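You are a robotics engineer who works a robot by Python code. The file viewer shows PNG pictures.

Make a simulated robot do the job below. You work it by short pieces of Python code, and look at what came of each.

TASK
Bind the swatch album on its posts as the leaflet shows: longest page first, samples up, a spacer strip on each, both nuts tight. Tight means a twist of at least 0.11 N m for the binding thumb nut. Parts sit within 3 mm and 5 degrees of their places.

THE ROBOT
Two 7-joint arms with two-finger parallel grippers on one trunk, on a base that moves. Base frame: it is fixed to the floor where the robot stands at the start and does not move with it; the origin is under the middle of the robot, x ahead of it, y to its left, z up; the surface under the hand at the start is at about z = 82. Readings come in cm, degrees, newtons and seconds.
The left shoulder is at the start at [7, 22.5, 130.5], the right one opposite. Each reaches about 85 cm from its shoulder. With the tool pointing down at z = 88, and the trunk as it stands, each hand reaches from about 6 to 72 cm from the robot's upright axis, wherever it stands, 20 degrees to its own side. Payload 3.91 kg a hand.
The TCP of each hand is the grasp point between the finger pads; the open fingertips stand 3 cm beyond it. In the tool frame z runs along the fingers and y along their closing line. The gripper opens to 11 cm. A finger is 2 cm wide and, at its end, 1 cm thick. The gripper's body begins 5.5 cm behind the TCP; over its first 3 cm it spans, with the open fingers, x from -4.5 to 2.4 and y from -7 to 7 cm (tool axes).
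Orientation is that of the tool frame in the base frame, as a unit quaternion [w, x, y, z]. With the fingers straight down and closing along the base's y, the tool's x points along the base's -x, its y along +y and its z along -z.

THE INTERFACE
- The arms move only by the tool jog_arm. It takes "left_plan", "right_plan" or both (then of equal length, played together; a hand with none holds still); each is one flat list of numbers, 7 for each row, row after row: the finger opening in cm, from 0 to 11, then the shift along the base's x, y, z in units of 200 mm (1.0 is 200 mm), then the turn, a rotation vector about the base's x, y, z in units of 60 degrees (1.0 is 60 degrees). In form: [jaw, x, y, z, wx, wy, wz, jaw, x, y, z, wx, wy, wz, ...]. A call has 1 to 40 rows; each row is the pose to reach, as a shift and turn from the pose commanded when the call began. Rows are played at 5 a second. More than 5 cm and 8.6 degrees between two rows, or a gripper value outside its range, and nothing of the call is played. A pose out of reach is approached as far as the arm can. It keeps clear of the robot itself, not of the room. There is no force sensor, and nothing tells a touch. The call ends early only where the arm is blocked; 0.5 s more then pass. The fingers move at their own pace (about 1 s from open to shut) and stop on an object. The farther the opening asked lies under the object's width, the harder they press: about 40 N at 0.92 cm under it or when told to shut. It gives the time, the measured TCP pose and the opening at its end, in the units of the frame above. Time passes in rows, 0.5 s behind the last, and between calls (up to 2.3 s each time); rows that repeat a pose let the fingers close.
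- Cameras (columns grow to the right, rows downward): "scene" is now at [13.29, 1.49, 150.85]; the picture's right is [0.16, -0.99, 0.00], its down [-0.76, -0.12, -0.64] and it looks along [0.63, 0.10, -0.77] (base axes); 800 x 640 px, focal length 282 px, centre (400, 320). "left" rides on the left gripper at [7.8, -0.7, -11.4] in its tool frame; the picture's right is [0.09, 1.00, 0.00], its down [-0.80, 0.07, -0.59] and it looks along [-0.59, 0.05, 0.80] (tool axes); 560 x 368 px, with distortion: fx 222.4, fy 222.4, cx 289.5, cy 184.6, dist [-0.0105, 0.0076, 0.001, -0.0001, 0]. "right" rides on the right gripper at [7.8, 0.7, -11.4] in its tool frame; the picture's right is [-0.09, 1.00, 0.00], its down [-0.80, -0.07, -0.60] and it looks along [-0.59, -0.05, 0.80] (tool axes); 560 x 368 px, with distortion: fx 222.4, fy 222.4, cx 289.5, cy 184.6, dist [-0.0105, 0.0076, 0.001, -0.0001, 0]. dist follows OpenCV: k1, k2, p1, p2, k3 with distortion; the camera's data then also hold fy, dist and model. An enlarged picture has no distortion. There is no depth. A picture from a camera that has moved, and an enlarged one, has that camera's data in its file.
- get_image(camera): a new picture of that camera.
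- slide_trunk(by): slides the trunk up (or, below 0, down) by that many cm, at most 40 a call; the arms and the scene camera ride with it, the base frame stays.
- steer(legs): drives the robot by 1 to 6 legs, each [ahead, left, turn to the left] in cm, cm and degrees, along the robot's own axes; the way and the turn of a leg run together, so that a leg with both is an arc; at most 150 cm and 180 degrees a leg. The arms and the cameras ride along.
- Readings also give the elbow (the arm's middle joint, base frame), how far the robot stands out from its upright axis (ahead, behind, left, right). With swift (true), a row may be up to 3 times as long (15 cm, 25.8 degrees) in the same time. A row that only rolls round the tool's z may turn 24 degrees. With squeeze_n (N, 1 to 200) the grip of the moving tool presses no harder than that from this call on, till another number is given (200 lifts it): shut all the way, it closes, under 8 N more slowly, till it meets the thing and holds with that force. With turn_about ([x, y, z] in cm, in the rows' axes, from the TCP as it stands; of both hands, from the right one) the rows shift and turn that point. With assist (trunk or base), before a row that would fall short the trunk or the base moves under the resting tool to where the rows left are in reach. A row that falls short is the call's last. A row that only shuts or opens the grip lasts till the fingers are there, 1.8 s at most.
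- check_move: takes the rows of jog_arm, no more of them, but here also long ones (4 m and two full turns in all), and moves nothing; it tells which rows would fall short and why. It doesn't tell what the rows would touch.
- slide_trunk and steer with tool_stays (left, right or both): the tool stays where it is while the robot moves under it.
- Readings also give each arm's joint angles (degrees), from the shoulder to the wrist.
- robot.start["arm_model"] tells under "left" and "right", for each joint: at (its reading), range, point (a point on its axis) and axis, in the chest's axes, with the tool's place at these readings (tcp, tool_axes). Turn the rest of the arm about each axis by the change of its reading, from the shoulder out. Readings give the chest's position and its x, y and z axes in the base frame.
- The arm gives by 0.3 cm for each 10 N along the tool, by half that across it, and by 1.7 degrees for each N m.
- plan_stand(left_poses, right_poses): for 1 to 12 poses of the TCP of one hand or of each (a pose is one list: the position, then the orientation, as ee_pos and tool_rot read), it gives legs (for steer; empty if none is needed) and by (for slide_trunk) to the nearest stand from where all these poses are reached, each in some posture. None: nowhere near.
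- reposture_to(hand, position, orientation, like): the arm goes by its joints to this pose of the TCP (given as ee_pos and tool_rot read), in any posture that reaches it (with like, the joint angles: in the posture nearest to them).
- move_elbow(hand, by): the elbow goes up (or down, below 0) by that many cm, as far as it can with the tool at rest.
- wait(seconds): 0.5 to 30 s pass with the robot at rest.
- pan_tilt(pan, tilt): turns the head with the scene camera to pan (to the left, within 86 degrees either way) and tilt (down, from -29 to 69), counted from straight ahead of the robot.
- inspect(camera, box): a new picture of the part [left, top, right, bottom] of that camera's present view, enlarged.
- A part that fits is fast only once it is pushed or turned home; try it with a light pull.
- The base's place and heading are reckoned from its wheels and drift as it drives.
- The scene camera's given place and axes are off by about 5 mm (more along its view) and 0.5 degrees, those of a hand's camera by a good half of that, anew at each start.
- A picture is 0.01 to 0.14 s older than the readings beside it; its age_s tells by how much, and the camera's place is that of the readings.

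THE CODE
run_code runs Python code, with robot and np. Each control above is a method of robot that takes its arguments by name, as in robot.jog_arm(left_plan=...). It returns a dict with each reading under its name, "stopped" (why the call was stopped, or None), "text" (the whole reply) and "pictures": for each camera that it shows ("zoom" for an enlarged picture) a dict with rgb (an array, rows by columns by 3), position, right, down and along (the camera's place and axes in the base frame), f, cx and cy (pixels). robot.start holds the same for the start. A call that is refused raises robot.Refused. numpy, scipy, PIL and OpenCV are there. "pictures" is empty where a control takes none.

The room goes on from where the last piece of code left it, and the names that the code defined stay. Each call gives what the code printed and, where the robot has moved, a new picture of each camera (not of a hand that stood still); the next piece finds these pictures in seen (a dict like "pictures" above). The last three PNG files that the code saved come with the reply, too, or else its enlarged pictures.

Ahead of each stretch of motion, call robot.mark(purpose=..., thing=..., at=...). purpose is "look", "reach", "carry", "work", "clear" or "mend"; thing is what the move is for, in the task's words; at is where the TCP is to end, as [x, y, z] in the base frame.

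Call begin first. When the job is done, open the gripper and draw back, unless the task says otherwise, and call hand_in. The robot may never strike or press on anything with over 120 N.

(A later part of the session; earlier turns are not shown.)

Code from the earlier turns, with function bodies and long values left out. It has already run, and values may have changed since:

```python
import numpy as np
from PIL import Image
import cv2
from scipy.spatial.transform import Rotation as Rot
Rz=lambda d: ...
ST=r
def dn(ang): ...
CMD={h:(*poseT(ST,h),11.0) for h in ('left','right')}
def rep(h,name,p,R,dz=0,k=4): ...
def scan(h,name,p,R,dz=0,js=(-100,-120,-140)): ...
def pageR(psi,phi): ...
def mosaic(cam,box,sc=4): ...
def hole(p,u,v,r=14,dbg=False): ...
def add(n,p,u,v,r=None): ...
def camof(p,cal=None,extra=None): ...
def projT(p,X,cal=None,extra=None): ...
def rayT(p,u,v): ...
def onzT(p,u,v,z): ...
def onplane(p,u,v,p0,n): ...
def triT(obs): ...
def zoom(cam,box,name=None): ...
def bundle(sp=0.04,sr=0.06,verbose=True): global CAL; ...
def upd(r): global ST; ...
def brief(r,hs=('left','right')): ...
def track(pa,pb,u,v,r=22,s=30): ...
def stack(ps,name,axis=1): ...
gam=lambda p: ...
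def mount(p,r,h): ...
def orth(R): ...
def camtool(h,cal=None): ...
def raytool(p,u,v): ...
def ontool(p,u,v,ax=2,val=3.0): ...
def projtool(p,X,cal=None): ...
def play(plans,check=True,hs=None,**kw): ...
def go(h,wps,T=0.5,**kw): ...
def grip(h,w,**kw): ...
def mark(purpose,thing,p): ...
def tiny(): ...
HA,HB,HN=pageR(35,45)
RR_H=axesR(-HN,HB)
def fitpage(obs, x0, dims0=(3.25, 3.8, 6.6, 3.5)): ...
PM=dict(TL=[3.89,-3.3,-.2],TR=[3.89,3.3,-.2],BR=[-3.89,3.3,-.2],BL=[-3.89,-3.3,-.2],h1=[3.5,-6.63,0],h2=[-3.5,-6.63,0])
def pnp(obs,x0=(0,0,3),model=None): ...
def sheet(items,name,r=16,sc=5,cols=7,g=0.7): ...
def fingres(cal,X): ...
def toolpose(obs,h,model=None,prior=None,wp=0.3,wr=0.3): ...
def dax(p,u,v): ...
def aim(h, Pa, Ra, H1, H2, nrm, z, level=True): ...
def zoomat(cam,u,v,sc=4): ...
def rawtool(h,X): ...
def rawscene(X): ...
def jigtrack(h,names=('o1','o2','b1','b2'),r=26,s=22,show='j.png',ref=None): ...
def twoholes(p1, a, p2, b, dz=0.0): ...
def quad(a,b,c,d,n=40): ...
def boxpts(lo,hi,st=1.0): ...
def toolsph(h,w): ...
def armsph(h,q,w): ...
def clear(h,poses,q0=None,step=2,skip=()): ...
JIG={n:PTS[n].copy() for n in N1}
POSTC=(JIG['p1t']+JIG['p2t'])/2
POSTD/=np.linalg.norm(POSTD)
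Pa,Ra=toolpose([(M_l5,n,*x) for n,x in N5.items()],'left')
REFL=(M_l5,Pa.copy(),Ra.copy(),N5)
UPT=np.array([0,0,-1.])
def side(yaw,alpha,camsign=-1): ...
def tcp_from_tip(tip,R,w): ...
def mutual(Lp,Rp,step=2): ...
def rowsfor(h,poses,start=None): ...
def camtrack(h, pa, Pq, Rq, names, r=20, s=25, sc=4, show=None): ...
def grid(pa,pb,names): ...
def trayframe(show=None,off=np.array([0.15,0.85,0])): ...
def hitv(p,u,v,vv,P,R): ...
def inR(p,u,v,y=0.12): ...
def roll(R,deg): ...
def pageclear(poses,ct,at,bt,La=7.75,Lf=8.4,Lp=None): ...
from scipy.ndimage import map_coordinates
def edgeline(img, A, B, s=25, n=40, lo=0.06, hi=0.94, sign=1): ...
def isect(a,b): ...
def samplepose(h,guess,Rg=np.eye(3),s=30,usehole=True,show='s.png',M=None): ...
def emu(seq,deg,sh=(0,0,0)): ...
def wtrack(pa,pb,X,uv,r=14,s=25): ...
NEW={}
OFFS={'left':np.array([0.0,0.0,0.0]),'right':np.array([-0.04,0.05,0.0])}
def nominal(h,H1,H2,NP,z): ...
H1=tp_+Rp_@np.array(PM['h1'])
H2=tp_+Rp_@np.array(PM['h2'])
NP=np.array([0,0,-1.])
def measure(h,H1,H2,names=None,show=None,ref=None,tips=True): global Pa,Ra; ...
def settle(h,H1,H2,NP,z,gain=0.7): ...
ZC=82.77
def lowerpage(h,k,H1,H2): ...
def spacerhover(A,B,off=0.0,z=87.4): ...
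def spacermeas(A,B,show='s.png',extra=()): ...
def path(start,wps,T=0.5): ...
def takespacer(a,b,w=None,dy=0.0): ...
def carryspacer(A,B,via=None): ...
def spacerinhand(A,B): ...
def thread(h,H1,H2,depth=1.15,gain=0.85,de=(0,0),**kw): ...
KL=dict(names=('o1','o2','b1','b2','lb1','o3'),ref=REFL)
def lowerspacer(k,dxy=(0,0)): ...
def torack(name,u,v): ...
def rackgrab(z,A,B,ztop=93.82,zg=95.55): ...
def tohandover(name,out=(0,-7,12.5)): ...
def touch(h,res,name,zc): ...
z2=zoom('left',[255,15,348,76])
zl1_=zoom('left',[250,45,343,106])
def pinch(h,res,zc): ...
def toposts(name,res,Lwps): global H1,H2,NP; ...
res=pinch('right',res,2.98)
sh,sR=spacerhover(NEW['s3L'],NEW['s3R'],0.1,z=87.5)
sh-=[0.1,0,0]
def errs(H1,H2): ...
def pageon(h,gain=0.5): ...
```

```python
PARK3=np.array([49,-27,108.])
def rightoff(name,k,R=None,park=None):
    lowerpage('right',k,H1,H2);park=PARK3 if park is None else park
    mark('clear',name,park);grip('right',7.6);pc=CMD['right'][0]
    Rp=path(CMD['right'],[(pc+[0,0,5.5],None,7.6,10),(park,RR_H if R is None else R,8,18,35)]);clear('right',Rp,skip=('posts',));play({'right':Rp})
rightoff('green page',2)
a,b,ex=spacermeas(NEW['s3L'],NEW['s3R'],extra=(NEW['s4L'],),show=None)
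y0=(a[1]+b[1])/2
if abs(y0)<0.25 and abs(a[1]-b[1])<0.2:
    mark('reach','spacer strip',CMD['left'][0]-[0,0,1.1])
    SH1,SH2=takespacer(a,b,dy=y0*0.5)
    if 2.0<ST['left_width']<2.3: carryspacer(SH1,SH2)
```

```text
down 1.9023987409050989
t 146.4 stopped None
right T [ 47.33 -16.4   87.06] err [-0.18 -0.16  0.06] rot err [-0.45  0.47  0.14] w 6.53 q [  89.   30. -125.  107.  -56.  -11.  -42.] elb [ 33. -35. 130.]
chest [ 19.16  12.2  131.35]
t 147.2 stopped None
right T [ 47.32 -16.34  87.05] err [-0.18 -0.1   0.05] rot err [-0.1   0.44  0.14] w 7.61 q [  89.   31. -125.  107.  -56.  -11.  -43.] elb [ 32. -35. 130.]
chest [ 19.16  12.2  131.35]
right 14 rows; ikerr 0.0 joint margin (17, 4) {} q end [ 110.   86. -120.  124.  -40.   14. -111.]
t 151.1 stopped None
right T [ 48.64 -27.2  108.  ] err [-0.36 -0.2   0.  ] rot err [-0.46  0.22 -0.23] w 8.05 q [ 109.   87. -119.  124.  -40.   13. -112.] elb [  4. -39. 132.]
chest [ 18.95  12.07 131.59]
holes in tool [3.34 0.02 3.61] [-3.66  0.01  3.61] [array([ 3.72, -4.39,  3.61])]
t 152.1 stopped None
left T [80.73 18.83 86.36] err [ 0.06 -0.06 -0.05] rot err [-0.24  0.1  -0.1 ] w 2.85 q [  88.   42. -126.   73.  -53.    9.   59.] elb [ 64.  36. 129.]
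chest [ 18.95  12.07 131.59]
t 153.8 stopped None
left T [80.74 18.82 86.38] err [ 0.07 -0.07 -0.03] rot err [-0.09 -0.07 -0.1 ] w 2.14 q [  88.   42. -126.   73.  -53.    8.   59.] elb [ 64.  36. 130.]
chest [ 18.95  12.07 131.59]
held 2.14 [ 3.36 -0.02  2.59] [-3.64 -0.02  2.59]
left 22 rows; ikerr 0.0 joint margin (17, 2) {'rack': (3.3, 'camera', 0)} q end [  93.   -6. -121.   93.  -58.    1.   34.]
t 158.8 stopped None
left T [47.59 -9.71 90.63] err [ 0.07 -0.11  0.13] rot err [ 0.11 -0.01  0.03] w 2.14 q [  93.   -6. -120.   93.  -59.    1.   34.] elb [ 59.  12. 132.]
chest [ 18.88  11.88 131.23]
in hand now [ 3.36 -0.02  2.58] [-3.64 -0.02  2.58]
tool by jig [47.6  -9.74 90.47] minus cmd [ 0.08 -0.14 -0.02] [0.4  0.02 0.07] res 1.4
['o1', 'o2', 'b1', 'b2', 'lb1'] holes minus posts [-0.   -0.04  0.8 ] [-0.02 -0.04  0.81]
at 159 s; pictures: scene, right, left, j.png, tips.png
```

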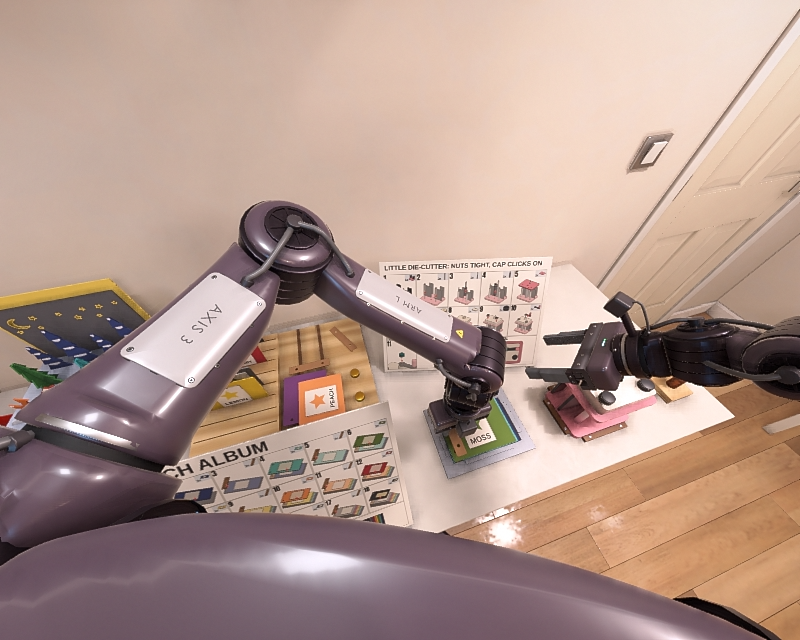

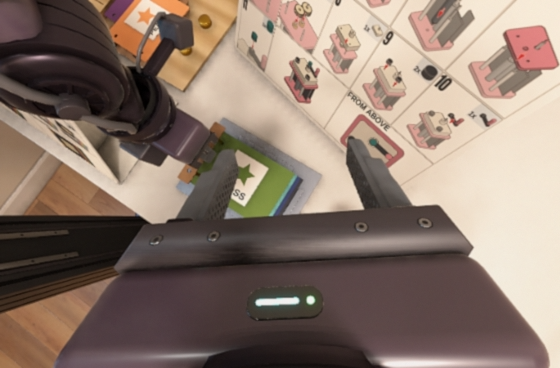

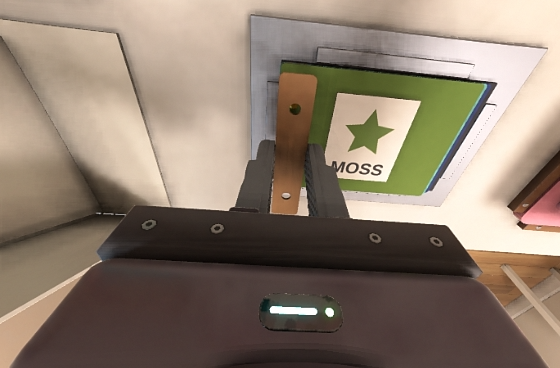

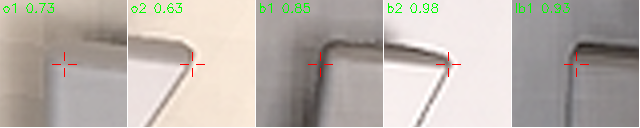

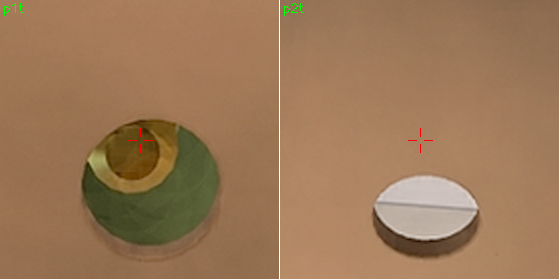

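```python
thread('left',SH1,SH2,de=(0.01,0.0),**KL)
```

```text
t 161.5 stopped None
left T [47.58 -9.54 88.52] err [ 0.06  0.03 -0.02] rot err [-0.09  0.35 -0.08] w 2.14 q [  91.   -7. -124.   92.  -56.    0.   34.] elb [ 59.  12. 131.]
chest [ 18.79  11.85 131.48]
tool by jig [47.6  -9.58 88.48] minus cmd [ 0.09 -0.02 -0.06] [0.12 0.32 0.02] res 1.2
['o1', 'b1', 'b2', 'lb1'] holes minus posts [-0.01  0.1  -1.2 ] [-0.03  0.1  -1.16]
at 161 s; pictures: scene, left, tips.png
```

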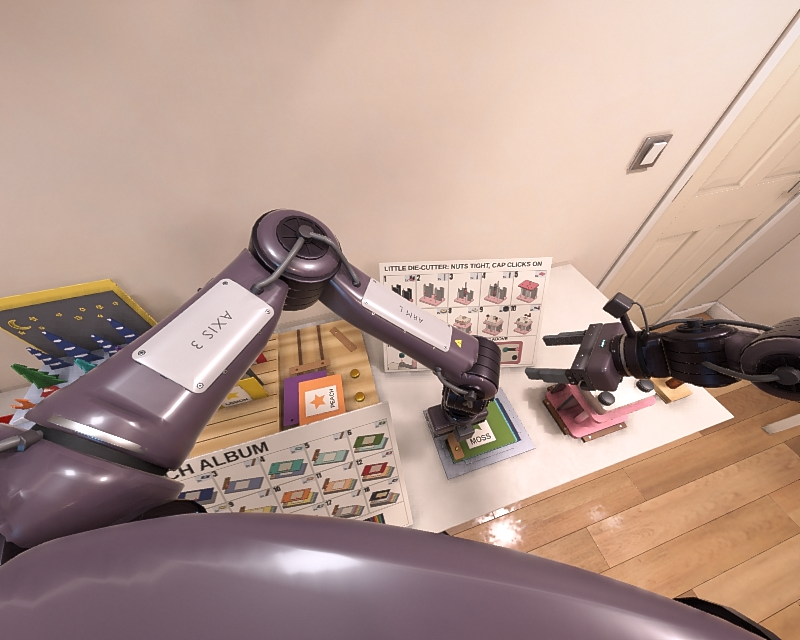

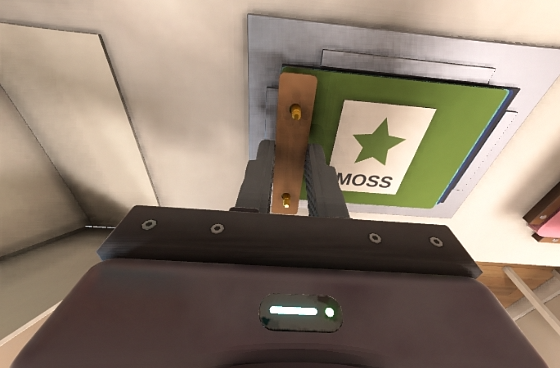

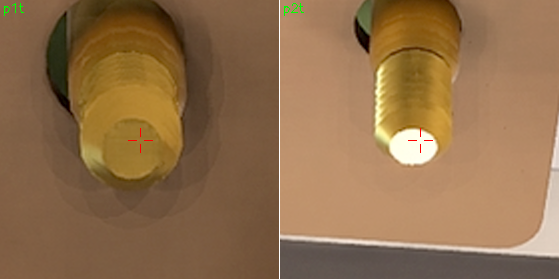

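```python
OFFS['left']=np.array([0.08,-0.04,-0.03])
lowerspacer(2,(0.0,-0.04))
torack('yellow page',70.7,37.1)
zl=zoom('left',[205,20,375,210],'a.png')
```

```text
down 1.5741079894071532
t 162.7 stopped None
left T [47.54 -9.53 86.93] err [ 0.02  0.08 -0.04] rot err [-0.1   0.24 -0.08] w 2.14 q [  89.   -8. -125.   90.  -55.   -1.   33.] elb [ 59.  12. 130.]
chest [ 18.8   11.82 131.48]
t 163.7 stopped None
left T [47.64 -9.66 86.92] err [ 0.12 -0.05 -0.05] rot err [-0.1   0.24 -0.08] w 3.05 q [  89.   -7. -125.   90.  -55.   -0.   33.] elb [ 59.  11. 130.]
chest [ 18.81  11.86 131.48]
left 23 rows; ikerr 0.0 joint margin (3, 5) {'leaf1': (5.8, 'body', 6), 'rack': (3.8, 'finger', 22)} q end [ 118.   91. -130.  107.  -78.   -4.   42.]
t 169.1 stopped None
left T [70.84 37.04 98.54] err [ 0.14 -0.06 -0.06] rot err [ 0.09  0.07 -0.09] w 2.41 q [ 115.   91. -127.  108.  -79.   -4.   42.] elb [ 49.  56. 131.]
chest [ 18.95  12.32 131.3 ]
at 169 s; pictures: scene, left, a.png
```

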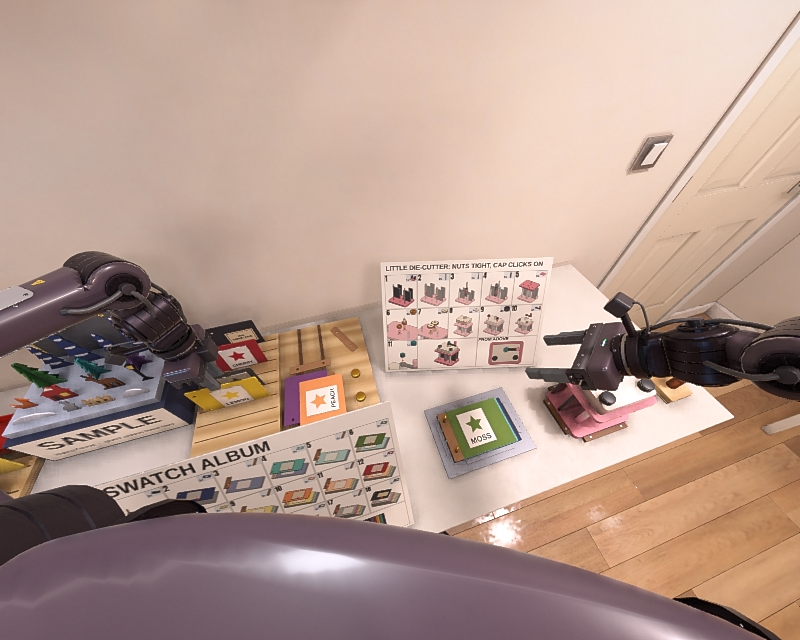

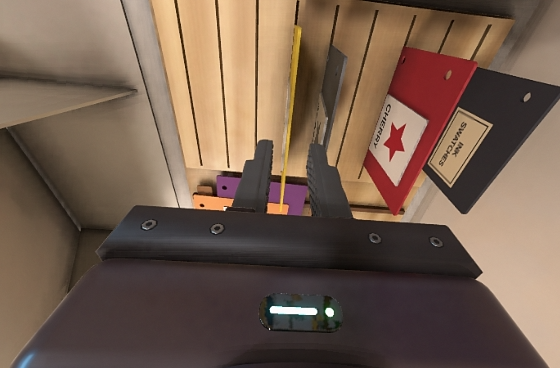

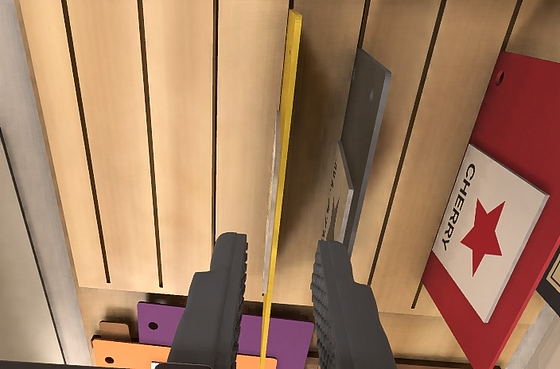

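```python
rackgrab(zl,(298,13),(262,368))
res=tohandover('yellow page',out=(-0.8,-14,10))
if res: res=touch('right',res,'yellow page',2.96)
```

```text
edge [ 7.52 -0.15  4.75] [-7.15 -0.27  4.75] -0.20854860539459252 0.46959194849142005
t 170.4 stopped None
left T [70.49 37.08 95.64] err [-0.03 -0.02  0.09] rot err [0.17 0.15 0.22] w 2.41 q [ 111.   89. -129.  107.  -72.   -5.   42.] elb [ 50.  55. 131.]
chest [ 18.95  12.31 131.3 ]
t 171.4 stopped None
left T [70.54 37.11 95.67] err [0.01 0.   0.12] rot err [ 0.32 -0.02  0.22] w 0.06 q [ 111.   89. -129.  107.  -72.   -5.   42.] elb [ 50.  55. 131.]
chest [ 18.96  12.31 131.3 ]
left 18 rows; ikerr 0.0 joint margin (5, 5) {'diorama': (4.5, 'camera', 0)} q end [ 101.   37. -102.   79.  -72.   53.  111.]
right 16 rows; ikerr 0.0 joint margin (16, 4) {} q end [ 110.   46. -108.  125.  -36.   -4.  -71.]
arm to arm (9.0, 'finger', 'finger', 17)
t 176.2 stopped None
left T [ 68.16  -1.   113.87] err [0.09 0.15 0.08] rot err [0.04 0.3  0.35] w 0.06 q [ 101.   38. -102.   81.  -71.   53.  112.] elb [ 64.  34. 136.]
right T [ 59.44  -7.2  114.87] err [-0.04 -0.04  0.07] rot err [-0.4   0.23 -0.09] w 8.05 q [ 111.   46. -108.  126.  -37.   -5.  -71.] elb [ 25. -38. 139.]
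chest [ 19.11  12.11 131.47]
pose in tool [-0.1   0.02  8.26] deg [ 0.54  0.27 -0.38] res 0.1
inliers [np.float64(1.0), np.float64(1.0), np.float64(1.0), np.float64(1.0)]
pose in tool [-0.12  0.02  8.29] deg [ 0.25  0.01 -0.45] res 0.6
t 178.1 stopped None
right T [ 62.4   -5.21 110.97] err [-0.12 -0.14  0.03] rot err [-0.59  0.13  0.05] w 7.63 q [ 106.   38. -110.  119.  -32.   -9.  -74.] elb [ 29. -37. 137.]
chest [ 19.15  12.1  131.42]
pose in tool [ 0.14 -0.09  3.05] deg [0.45 0.12 0.43] res 0.1
inliers [np.float64(1.0), np.float64(1.0), np.float64(1.0), np.float64(1.0)]
pose in tool [ 0.13 -0.09  3.07] deg [ 0.24 -0.04  0.39] res 0.7
at 178 s; pictures: scene, right, left, s.png
```

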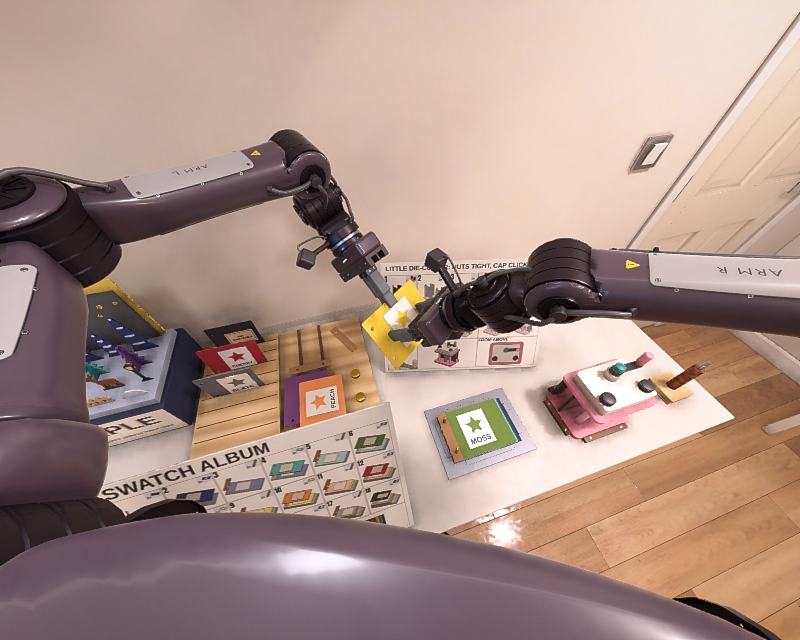

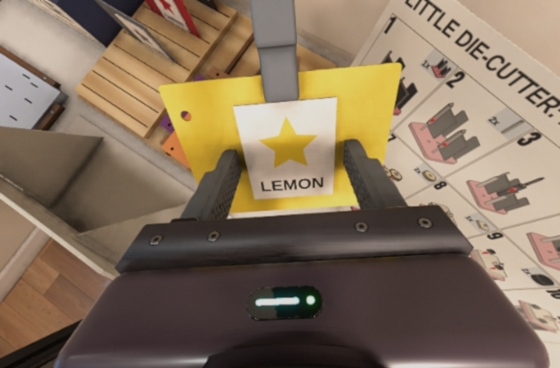

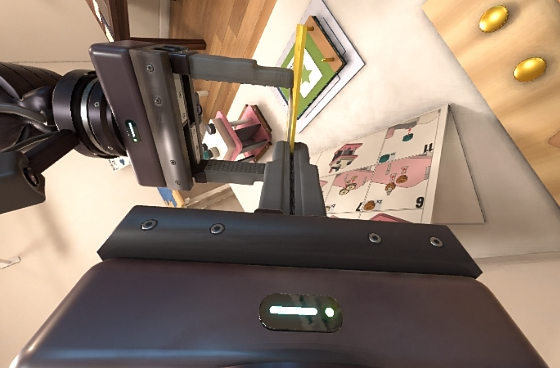

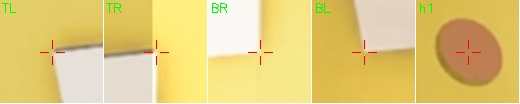

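```python
res=pinch('right',res,3.06)
DA,DB=np.array([86.43,10.62,82.93]),np.array([80.27,7.37,82.93])
sh,sR=spacerhover(DA,DB,0.0,z=86.9);sh-=[0.1,0,0]
OFFS['right']=np.array([-0.11,-0.03,0.1])
if 6.35<ST['right_width']<6.7 and res[0][2]<3.11:
    toposts('yellow page',res,[([77,10,104],dn(80),3.2,16),(sh+[0,0,3],sR,3.2,16),(sh,sR,3.2,4)])
    pageon('right')
```

```text
t 179.7 stopped None
right T [ 62.36  -5.16 111.08] err [-0.15 -0.1   0.14] rot err [-0.56  0.19 -0.09] w 6.53 q [ 106.   38. -110.  119.  -32.   -9.  -74.] elb [ 29. -37. 138.]
chest [ 19.14  12.1  131.42]
pose in tool [0.1  0.   3.06] deg [ 0.35  0.28 -0.02] res 0.3
inliers [np.float64(1.0), np.float64(1.0), np.float64(1.0), np.float64(0.85)]
pose in tool [0.09 0.   3.08] deg [ 0.24  0.11 -0.03] res 0.6
t 180.8 stopped None
left T [ 68.14  -0.97 113.89] err [0.07 0.18 0.1 ] rot err [-0.1   0.15  0.15] w 1.59 q [ 101.   39. -102.   81.  -71.   53.  112.] elb [ 64.  34. 136.]
chest [ 19.15  12.09 131.42]
left 24 rows; ikerr 0.0 joint margin (0, 3) {'wall': (1.7, 'camera', 23)} q end [  93.   18. -147.   59.  -39.   28.   17.]
right 22 rows; ikerr 0.0 joint margin (18, 5) {} q end [  95.   30. -126.  111.  -58.   -7.  -38.]
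arm to arm (5.3, 'finger', 'finger', 0)
t 186.3 stopped None
left T [83.5   8.95 86.78] err [ 0.25 -0.05 -0.12] rot err [ 0.07  0.25 -0.03] w 3.21 q [  85.   23. -125.   53.  -57.   17.    0.] elb [ 64.  26. 128.]
right T [ 47.17 -16.37  91.03] err [-0.24 -0.12  0.14] rot err [-0.32  0.37  0.1 ] w 6.53 q [  96.   31. -125.  112.  -58.   -7.  -38.] elb [ 32. -35. 133.]
chest [ 19.14  12.03 131.3 ]
pose in tool [0.1  0.   3.05] deg [0.29 0.09 0.03] res 0.2
inliers [np.float64(1.0), np.float64(0.85), np.float64(1.0), np.float64(1.0)]
pose in tool [0.09 0.01 3.08] deg [ 0.08 -0.08 -0.02] res 0.8
tool by jig [ 47.25 -16.32  91.04] minus cmd [-0.16 -0.07  0.15] [-0.34  0.45  0.11] res 1.4
['o1', 'o2', 'b1', 'b2'] holes minus posts [-0.08 -0.05  0.81] [-0.09 -0.06  0.88]
step [ 0.03  0.02 -0.5 ]
t 187.0 stopped None
right T [ 47.25 -16.22  90.53] err [-0.18  0.01  0.15] rot err [-0.49  0.59  0.15] w 6.53 q [  95.   31. -125.  112.  -58.   -8.  -38.] elb [ 32. -35. 133.]
chest [ 19.15  12.03 131.3 ]
tool by jig [ 47.3  -16.25  90.56] minus cmd [-0.14 -0.02  0.18] [-0.55  0.69  0.15] res 1.5
['o1', 'o2', 'b1', 'b2'] holes minus posts [-0.03  0.02  0.33] [-0.05  0.01  0.4 ]
t 188.6 stopped None
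right T [ 47.33 -16.32  89.07] err [-0.14 -0.08  0.21] rot err [-0.38  0.47  0.26] w 6.53 q [  90.   31. -123.  109.  -59.  -10.  -41.] elb [ 33. -36. 131.]
chest [ 19.09  12.03 131.64]
tool by jig [ 47.38 -16.2   89.07] minus cmd [-0.08  0.05  0.21] [-0.38  0.58  0.19] res 1.4
['o1', 'o2', 'b1', 'b2'] holes minus posts [ 0.06  0.08 -1.14] [ 0.04  0.07 -1.08]
at 189 s; pictures: scene, right, left, j.png, tips.png, c.png
```

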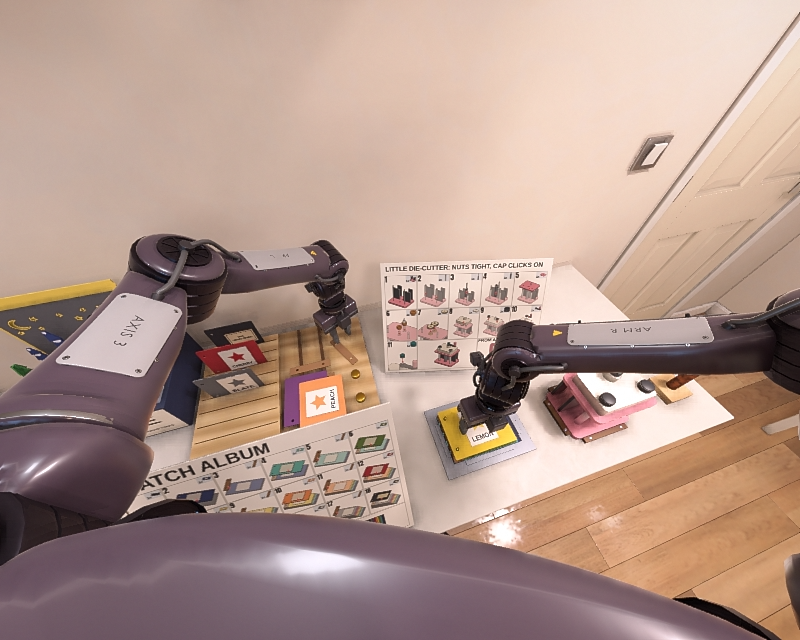

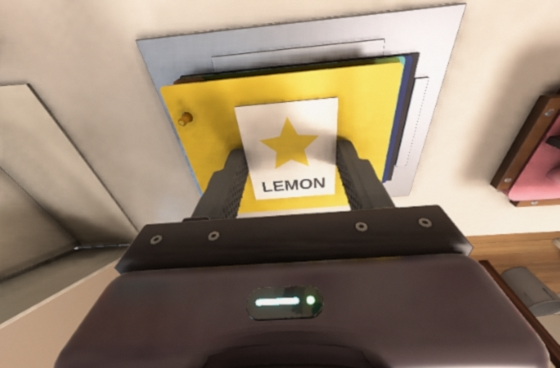

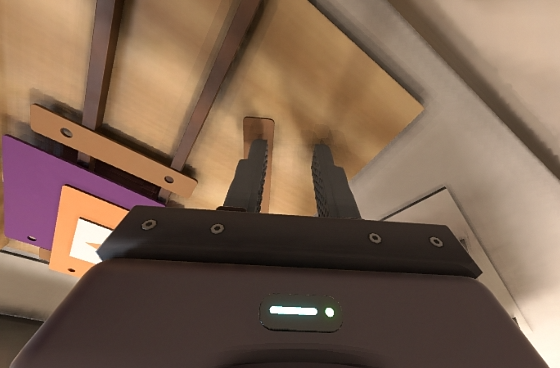

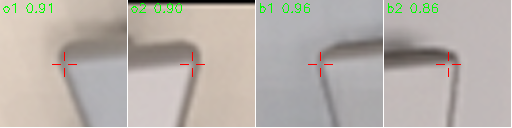

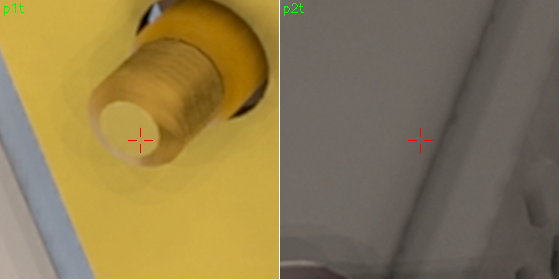

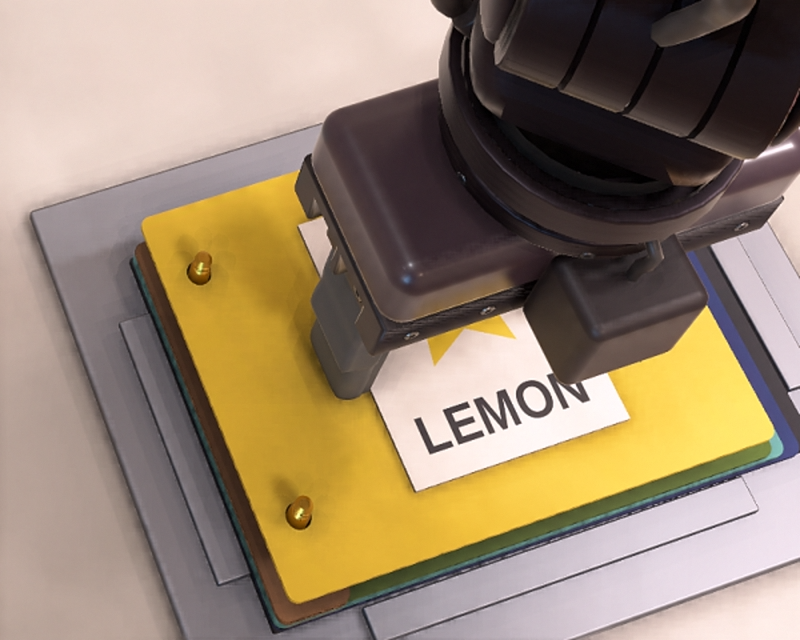

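```python
zs=zoom('scene',[285,300,385,380],'a.png');zl=zoom('left',[200,90,380,215],'b.png')
Image.fromarray(np.concatenate([cv2.resize(np.asarray(x)[300:380,285:385],None,fx=4,fy=4,interpolation=cv2.INTER_CUBIC) for x in (seen['scene']['rgb'],)],1)).save('c.png')
print(projT(zs,np.array([DA,DB])))
```

```text
[[406.92 261.29]
 [522.65 367.31]]
at 189 s; pictures: a.png, b.png, c.png
```

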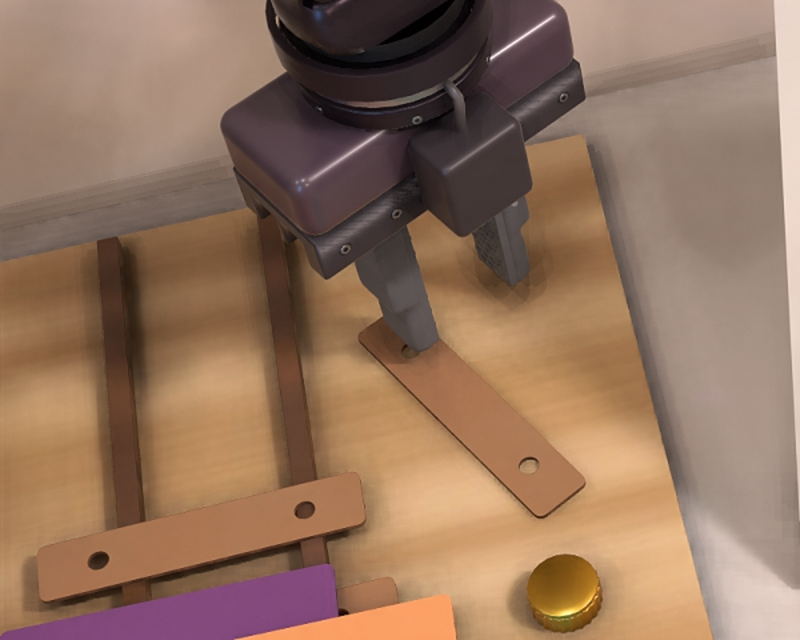

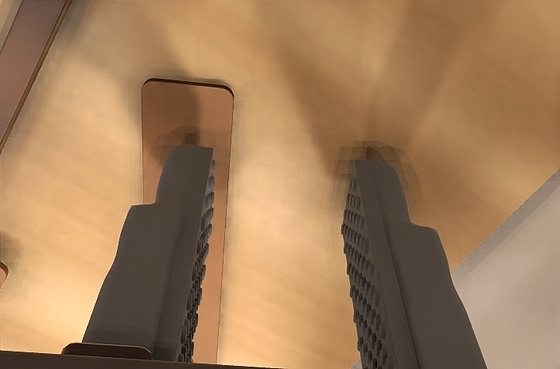

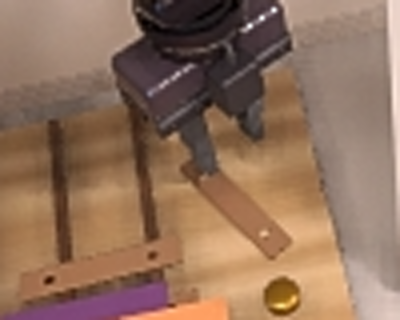

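```python
DA=onzT(zs,409,351,82.93);DB=onzT(zs,*hole(zs,528,465,12),82.93);print(DA,DB,np.linalg.norm(DA-DB))
rightoff('yellow page',3)
sh,sR=spacerhover(DA,DB,0.0,z=86.7);sh-=[0.12,0,0]
mark('reach','spacer strip',sh-[0,0,1])
Lp=path(CMD['left'],[(sh,sR,3.2,6)]);clear('left',Lp);play({'left':Lp})
a,b,ex=spacermeas(DA,DB)
zs=zoom('scene',[285,300,385,380],'a.png')
```

```text
[82.27 11.23 82.93] [76.09  7.98 82.93] 6.983097958516301
down 1.593366994242686
t 190.7 stopped None
right T [ 47.31 -16.04  87.6 ] err [-0.15  0.21  0.33] rot err [0.31 0.42 0.27] w 5.63 q [  88.   31. -124.  107.  -56.  -11.  -43.] elb [ 32. -35. 129.]
chest [ 19.08  12.4  131.53]
t 192.1 stopped None
right T [ 47.26 -16.44  87.42] err [-0.2  -0.19  0.15] rot err [-0.38  0.47  0.38] w 7.56 q [  88.   31. -124.  107.  -57.  -11.  -43.] elb [ 33. -35. 130.]
chest [ 19.13  12.11 131.6 ]
right 14 rows; ikerr 0.0 joint margin (17, 4) {} q end [ 109.   86. -119.  124.  -39.   13. -111.]
t 196.0 stopped None
right T [ 48.68 -27.14 108.17] err [-0.32 -0.14  0.17] rot err [-0.45  0.22  0.01] w 7.99 q [ 110.   87. -119.  124.  -41.   14. -111.] elb [  4. -39. 132.]
chest [ 19.05  12.02 131.35]
left 6 rows; ikerr 0.0 joint margin (23, 3) {'wall': (1.9, 'camera', 0)} q end [  86.   30. -123.   67.  -56.   10.    6.]
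t 198.2 stopped None
left T [79.19  9.61 86.66] err [ 0.12  0.   -0.04] rot err [0.19 0.27 0.08] w 3.21 q [  86.   30. -122.   68.  -57.    9.    6.] elb [ 65.  30. 128.]
chest [ 19.04  12.03 131.35]
holes in tool [3.67 0.12 3.41] [-3.33  0.03  3.41] []
at 198 s; pictures: scene, right, left, s.png, a.png
```

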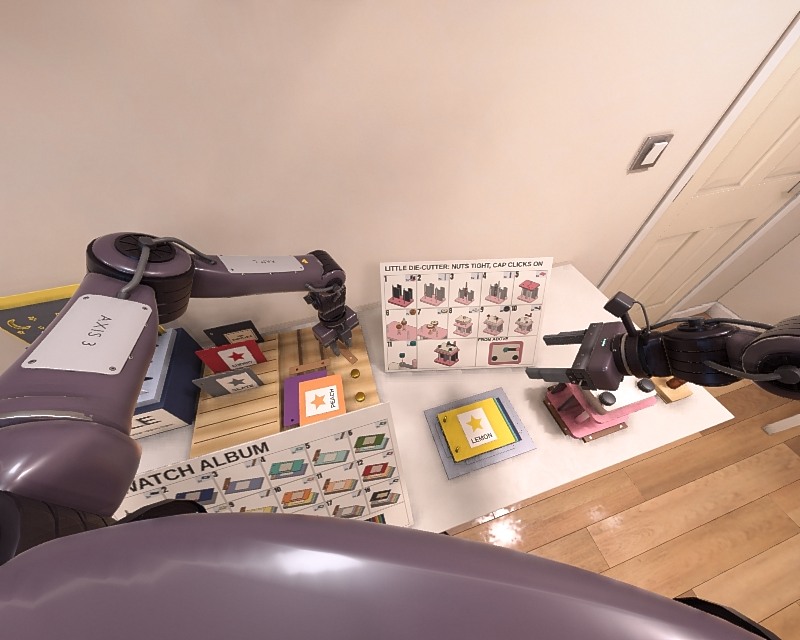

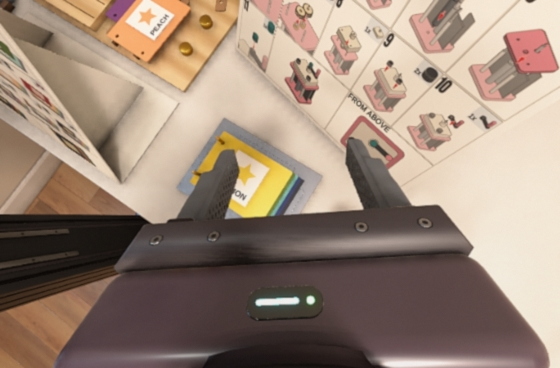

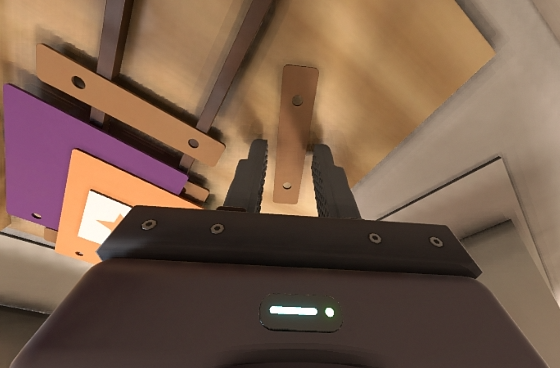

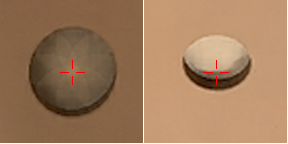

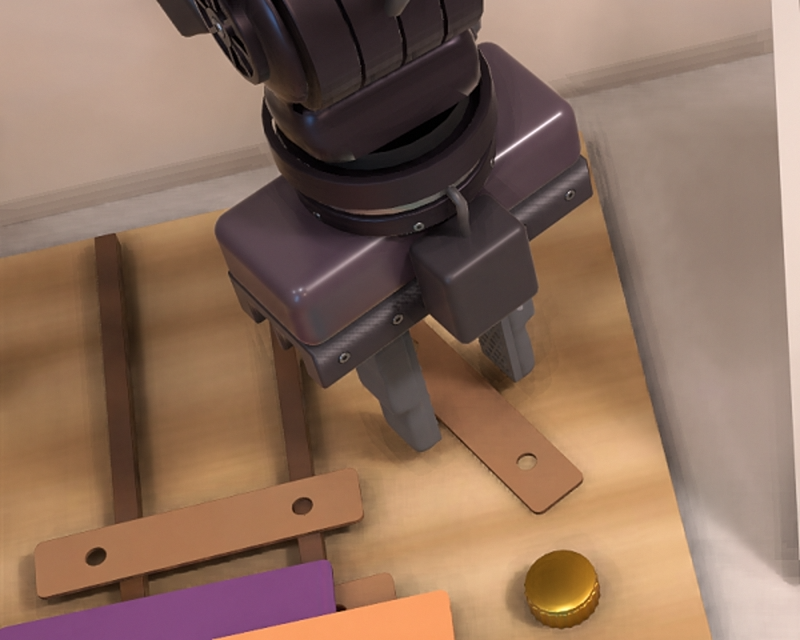

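```python
zs=zoom('scene',[425,395,525,475],'a.png');zr=zoom('right',[165,110,325,215],'b.png')
P=np.array([JIG['p1t']*[1,1,0]+[0,0,ZC+0.44*3+0.24],JIG['p2t']*[1,1,0]+[0,0,ZC+0.44*3+0.24]]);print(projT(zs,P),projT(zs,np.array([JIG['p1t'],JIG['p2t']])))
```

```text
[[152.35 207.64]
 [249.32 446.86]] [[163.34 173.23]
 [264.44 418.45]]
at 198 s; pictures: a.png, b.png
```

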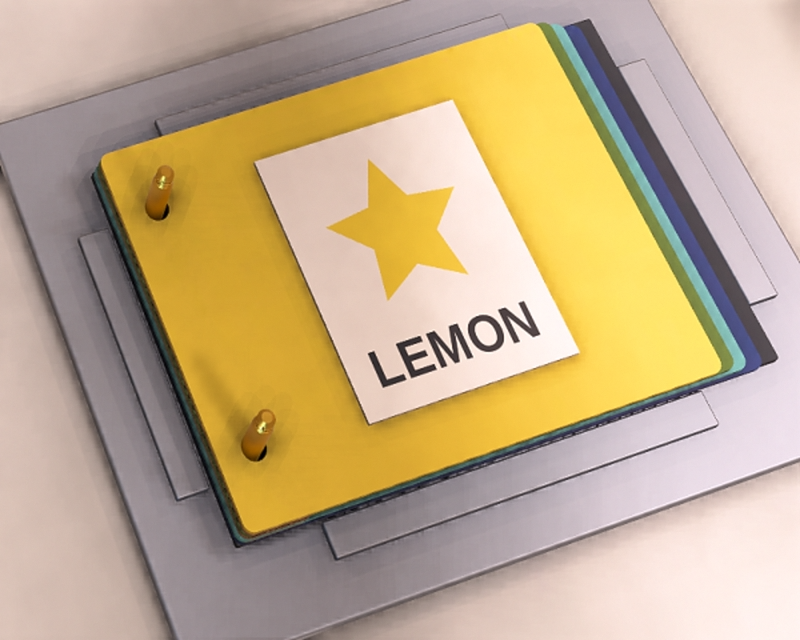

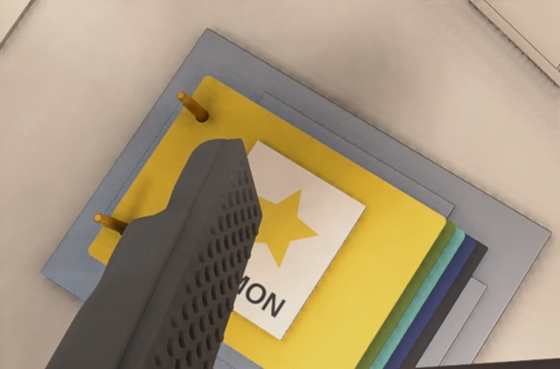

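```python
for n,a_,b_ in [('TL',(254,161),(256,141)),('TR',(453,100),(365,205)),('BR',(580,353),(282,339)),('p1t',(165,172),(181,96)),('o1',(0,123),(208,28))]:
    print(n,*triT([(zs,*a_),(zr,*b_)]))
print('expected sample top',ZC+0.44*4)
def rimhole(z,uv,r):
    # centre of a hole's top rim, from the rim's edge points
    im=cv2.GaussianBlur(np.asarray(z['rgb']).astype(np.float32),(0,0),0.8);u,v=uv
    for it in range(2):
        P=[]
        for th in np.linspace(0,2*np.pi,48,endpoint=False):
            t=np.arange(r*1.5,r*0.35,-0.25);X=u+t*np.cos(th);Y=v+t*np.sin(th)
            pr=np.stack([map_coordinates(im[...,c],[Y,X],order=1,mode='nearest') for c in range(3)],1)
            g=np.linalg.norm(np.gradient(pr,axis=0),axis=1);k=np.where(g>max(0.9,0.22*g.max()))[0]
            if len(k):
                i=k[0]
                while i+1<len(g) and g[i+1]>g[i]: i+=1
                P.append((X[i],Y[i]))
        P=np.float32(P)
        for j in range(3):
            (cu,cv_),(A_,B_),an=cv2.fitEllipse(P);Q=(P-(cu,cv_))@np.array([[np.cos(np.radians(an)),-np.sin(np.radians(an))],[np.sin(np.radians(an)),np.cos(np.radians(an))]])
            d=np.abs(np.hypot(Q[:,0]/A_*2,Q[:,1]/B_*2)-1);P=P[d<=max(np.percentile(d,85),0.03)]
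        u,v=cu,cv_
    return u,v
def spacermeas(A,B,show='s.png',extra=()):
    P,R=CMD['left'][:2];out=[];it=[]
    for X in (A,B)+tuple(extra):
        Xt=R.T@(X-P);z=zoomat('left',*rawtool('left',Xt),6);uv=projtool(z,Xt)[0];rr=np.linalg.norm(projtool(z,Xt+[0,.4,0])[0]-uv)
        uv=hole(z,*uv,rr*1.5);uv=rimhole(z,uv,rr);out.append((z,uv));it.append(('',z,*uv))
    if show: sheet(it,show,r=45,sc=2,cols=len(it))
    a,b=twoholes(*out[0],*out[1]);ex=[ontool(z,*uv,2,a[2]) for z,uv in out[2:]];print('holes in tool',a,b,ex);return a,b,ex
a,b,ex=spacermeas(DA,DB)
```

```text
TL [ 51.19 -13.06  84.73] [0.01 0.01]
TR [ 51.14 -19.61  84.75] [0.07 0.07]
BR [ 43.43 -19.59  84.48] [0.06 0.06]
p1t [50.94 -9.73 87.2 ] [0. 0.]
o1 [55.29 -6.57 82.98] [0.04 0.04]
expected sample top 84.53
holes in tool [3.6  0.14 3.64] [-3.39  0.04  3.64] []
at 198 s; pictures: s.png
```

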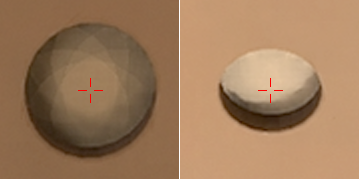

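```python
def heldspacer(guessA,guessB,show=None):
    out=[];it=[]
    for X in (np.array(guessA,float),np.array(guessB,float)):
        z=zoomat('left',*rawtool('left',X),6);uv=projtool(z,X)[0];rr=np.linalg.norm(projtool(z,X+[0,.4,0])[0]-uv)
        uv=rimhole(z,hole(z,*uv,rr*1.3),rr);out+=[z,uv];it.append(('',z,*uv))
    if show: sheet(it,show,r=45,sc=2,cols=2)
    A,B=twoholes(*out);print('held',ST['left_width'],A,B);return A,B
pc,Rc,_=CMD['left'];g=pc+Rc@np.array([0.08,0.06,3.64-2.74+0.06])
go('left',[(g,Rc@Rz(0.6),None,2.0)],T=0.3)
a,b=heldspacer([3.5,0,2.74],[-3.5,0,2.74])
if a[2]<2.8:
    grip('left',0,squeeze_n=14)
    SH1,SH2=heldspacer(a,b,'s.png')
zl=zoom('left',[245,125,338,186],'a.png')
```

```text
t 199.4 stopped None
left T [79.25  9.63 85.86] err [0.09 0.04 0.12] rot err [0.19 0.26 0.21] w 3.2 q [  85.   29. -122.   66.  -56.    9.    5.] elb [ 65.  29. 128.]
chest [ 19.01  12.04 131.35]
held 3.2 [3.52 0.11 2.78] [-3.48  0.06  2.78]
t 201.1 stopped None
left T [79.15  9.34 85.89] err [-0.01 -0.25  0.15] rot err [0.09 0.13 0.32] w 2.15 q [  85.   29. -122.   66.  -56.    9.    5.] elb [ 65.  29. 128.]
chest [ 19.05  12.02 131.35]
held 2.15 [ 3.53 -0.    2.76] [-3.47 -0.03  2.76]
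at 201 s; pictures: scene, left, s.png, a.png
```

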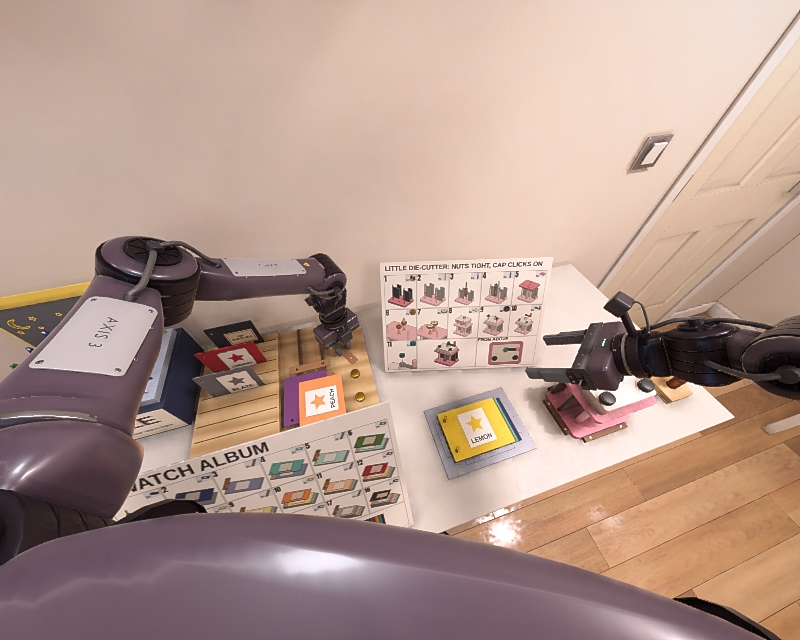

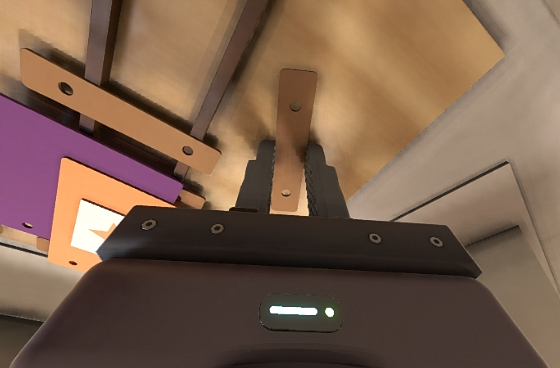

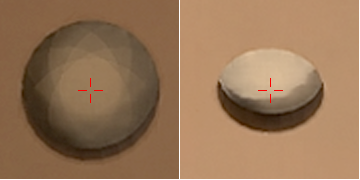

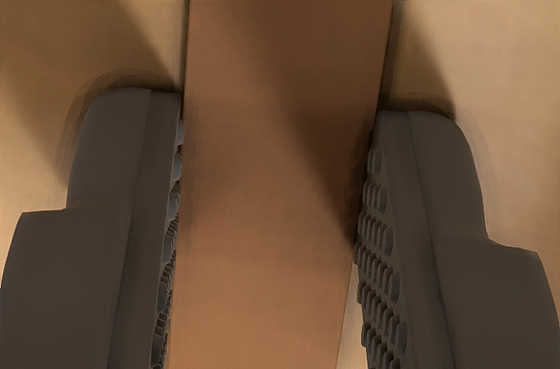

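```python
KL=dict(names=('o2','b1','b2','lb1','o3'),ref=REFL)
def spacerinhand(A,B):
    global SH1,SH2
    SH1,SH2=heldspacer(A,B);measure('left',SH1,SH2,show='j.png',**KL)
carryspacer(SH1,SH2,via=[([68,0,96],dn(18),0,20),([56,-9,96],dn(5),0,20)])
```

```text
left 19 rows; ikerr 0.0 joint margin (15, 5) {'leaf2': (3.2, 'body', 4), 'wall': (5.7, 'camera', 0)} q end [  87.   -2. -114.   92.  -66.   -4.   30.]
t 205.2 stopped None
left T [47.32 -9.66 90.7 ] err [-0.04 -0.03  0.03] rot err [0.13 0.22 0.34] w 2.15 q [  86.   -2. -113.   92.  -67.   -5.   30.] elb [ 60.  14. 128.]
chest [ 18.9   11.88 131.27]
held 2.15 [ 3.51 -0.    2.77] [-3.49 -0.02  2.77]
tool by jig [47.39 -9.65 90.62] minus cmd [ 0.03 -0.01 -0.05] [0.18 0.31 0.35] res 0.9
['o2', 'b1', 'b2', 'lb1', 'o3'] holes minus posts [-0.07  0.06  0.75] [-0.09  0.01  0.79]
at 205 s; pictures: scene, left, j.png, tips.png
```

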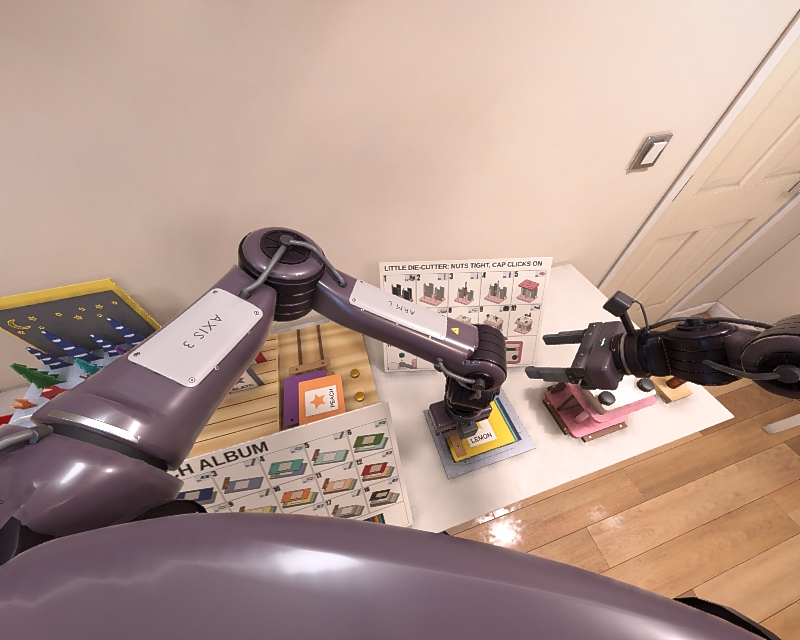

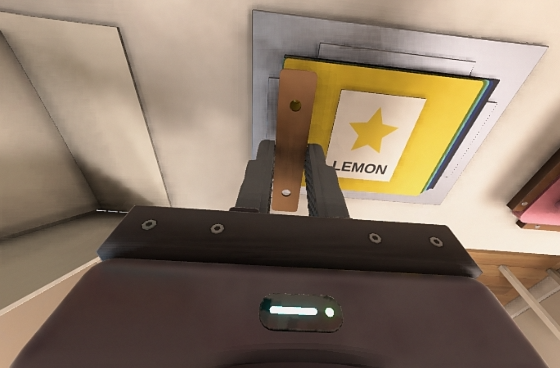

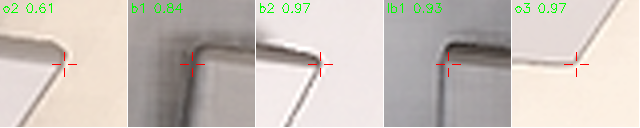

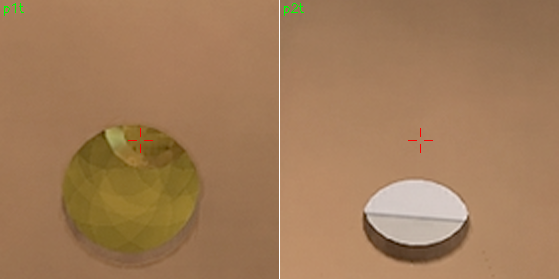

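```python
settle('left',SH1,SH2,UPT,POSTC[2]+0.33,gain=1.0)
measure('left',SH1,SH2,**KL)
```

```text
step [ 0.07 -0.02 -0.44]
t 205.9 stopped None
left T [47.56 -9.75 90.21] err [ 0.13 -0.09 -0.02] rot err [0.29 0.19 0.28] w 2.15 q [  86.   -3. -114.   92.  -66.   -5.   30.] elb [ 60.  13. 128.]
chest [ 18.91  11.87 131.26]
tool by jig [47.59 -9.66 90.23] minus cmd [ 0.16  0.   -0.  ] [0.35 0.17 0.22] res 0.5
['o2', 'b1', 'b2', 'lb1'] holes minus posts [0.15 0.01 0.39] [0.13 0.03 0.37]
at 206 s; pictures: scene, left, tips.png
```

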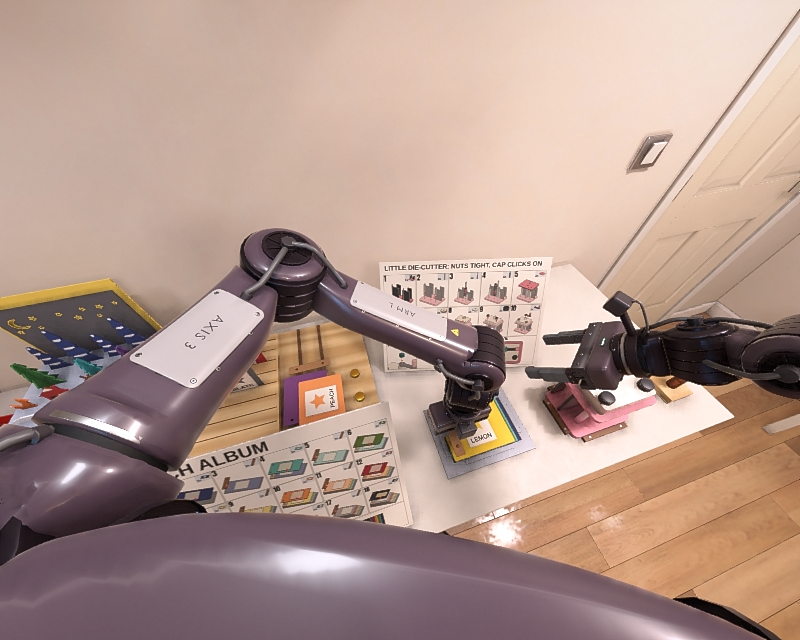

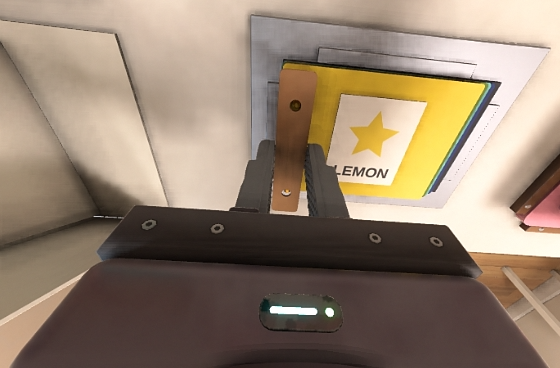

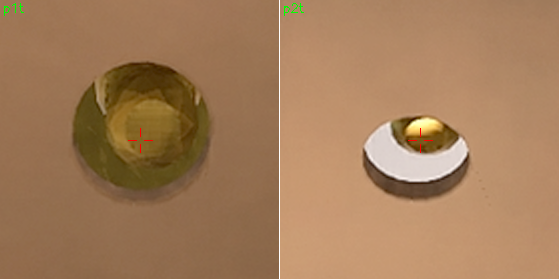

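```python
def shiftposts(d1,d2=None):
    global POSTC,POSTD
    JIG['p1t']=JIG['p1t']+np.r_[d1,0];JIG['p2t']=JIG['p2t']+np.r_[d1 if d2 is None else d2,0]
    POSTC=(JIG['p1t']+JIG['p2t'])/2;POSTD=JIG['p1t']-JIG['p2t'];POSTD[2]=0;POSTD/=np.linalg.norm(POSTD)
shiftposts((0.07,-0.05),(0.07,-0.03))
thread('left',SH1,SH2,gain=0.7,**KL)
```

```text
t 207.4 stopped None
left T [47.4  -9.69 88.7 ] err [ 0.03  0.01 -0.  ] rot err [0.29 0.19 0.28] w 2.15 q [  84.   -4. -116.   90.  -64.   -6.   29.] elb [ 60.  13. 128.]
chest [ 18.81  11.82 131.58]
tool by jig [47.46 -9.64 88.69] minus cmd [ 0.09  0.06 -0.01] [0.54 0.21 0.15] res 0.7
['b1', 'b2', 'lb1'] holes minus posts [-0.05  0.08 -1.16] [-0.06  0.09 -1.16]
at 207 s; pictures: scene, left, tips.png
```

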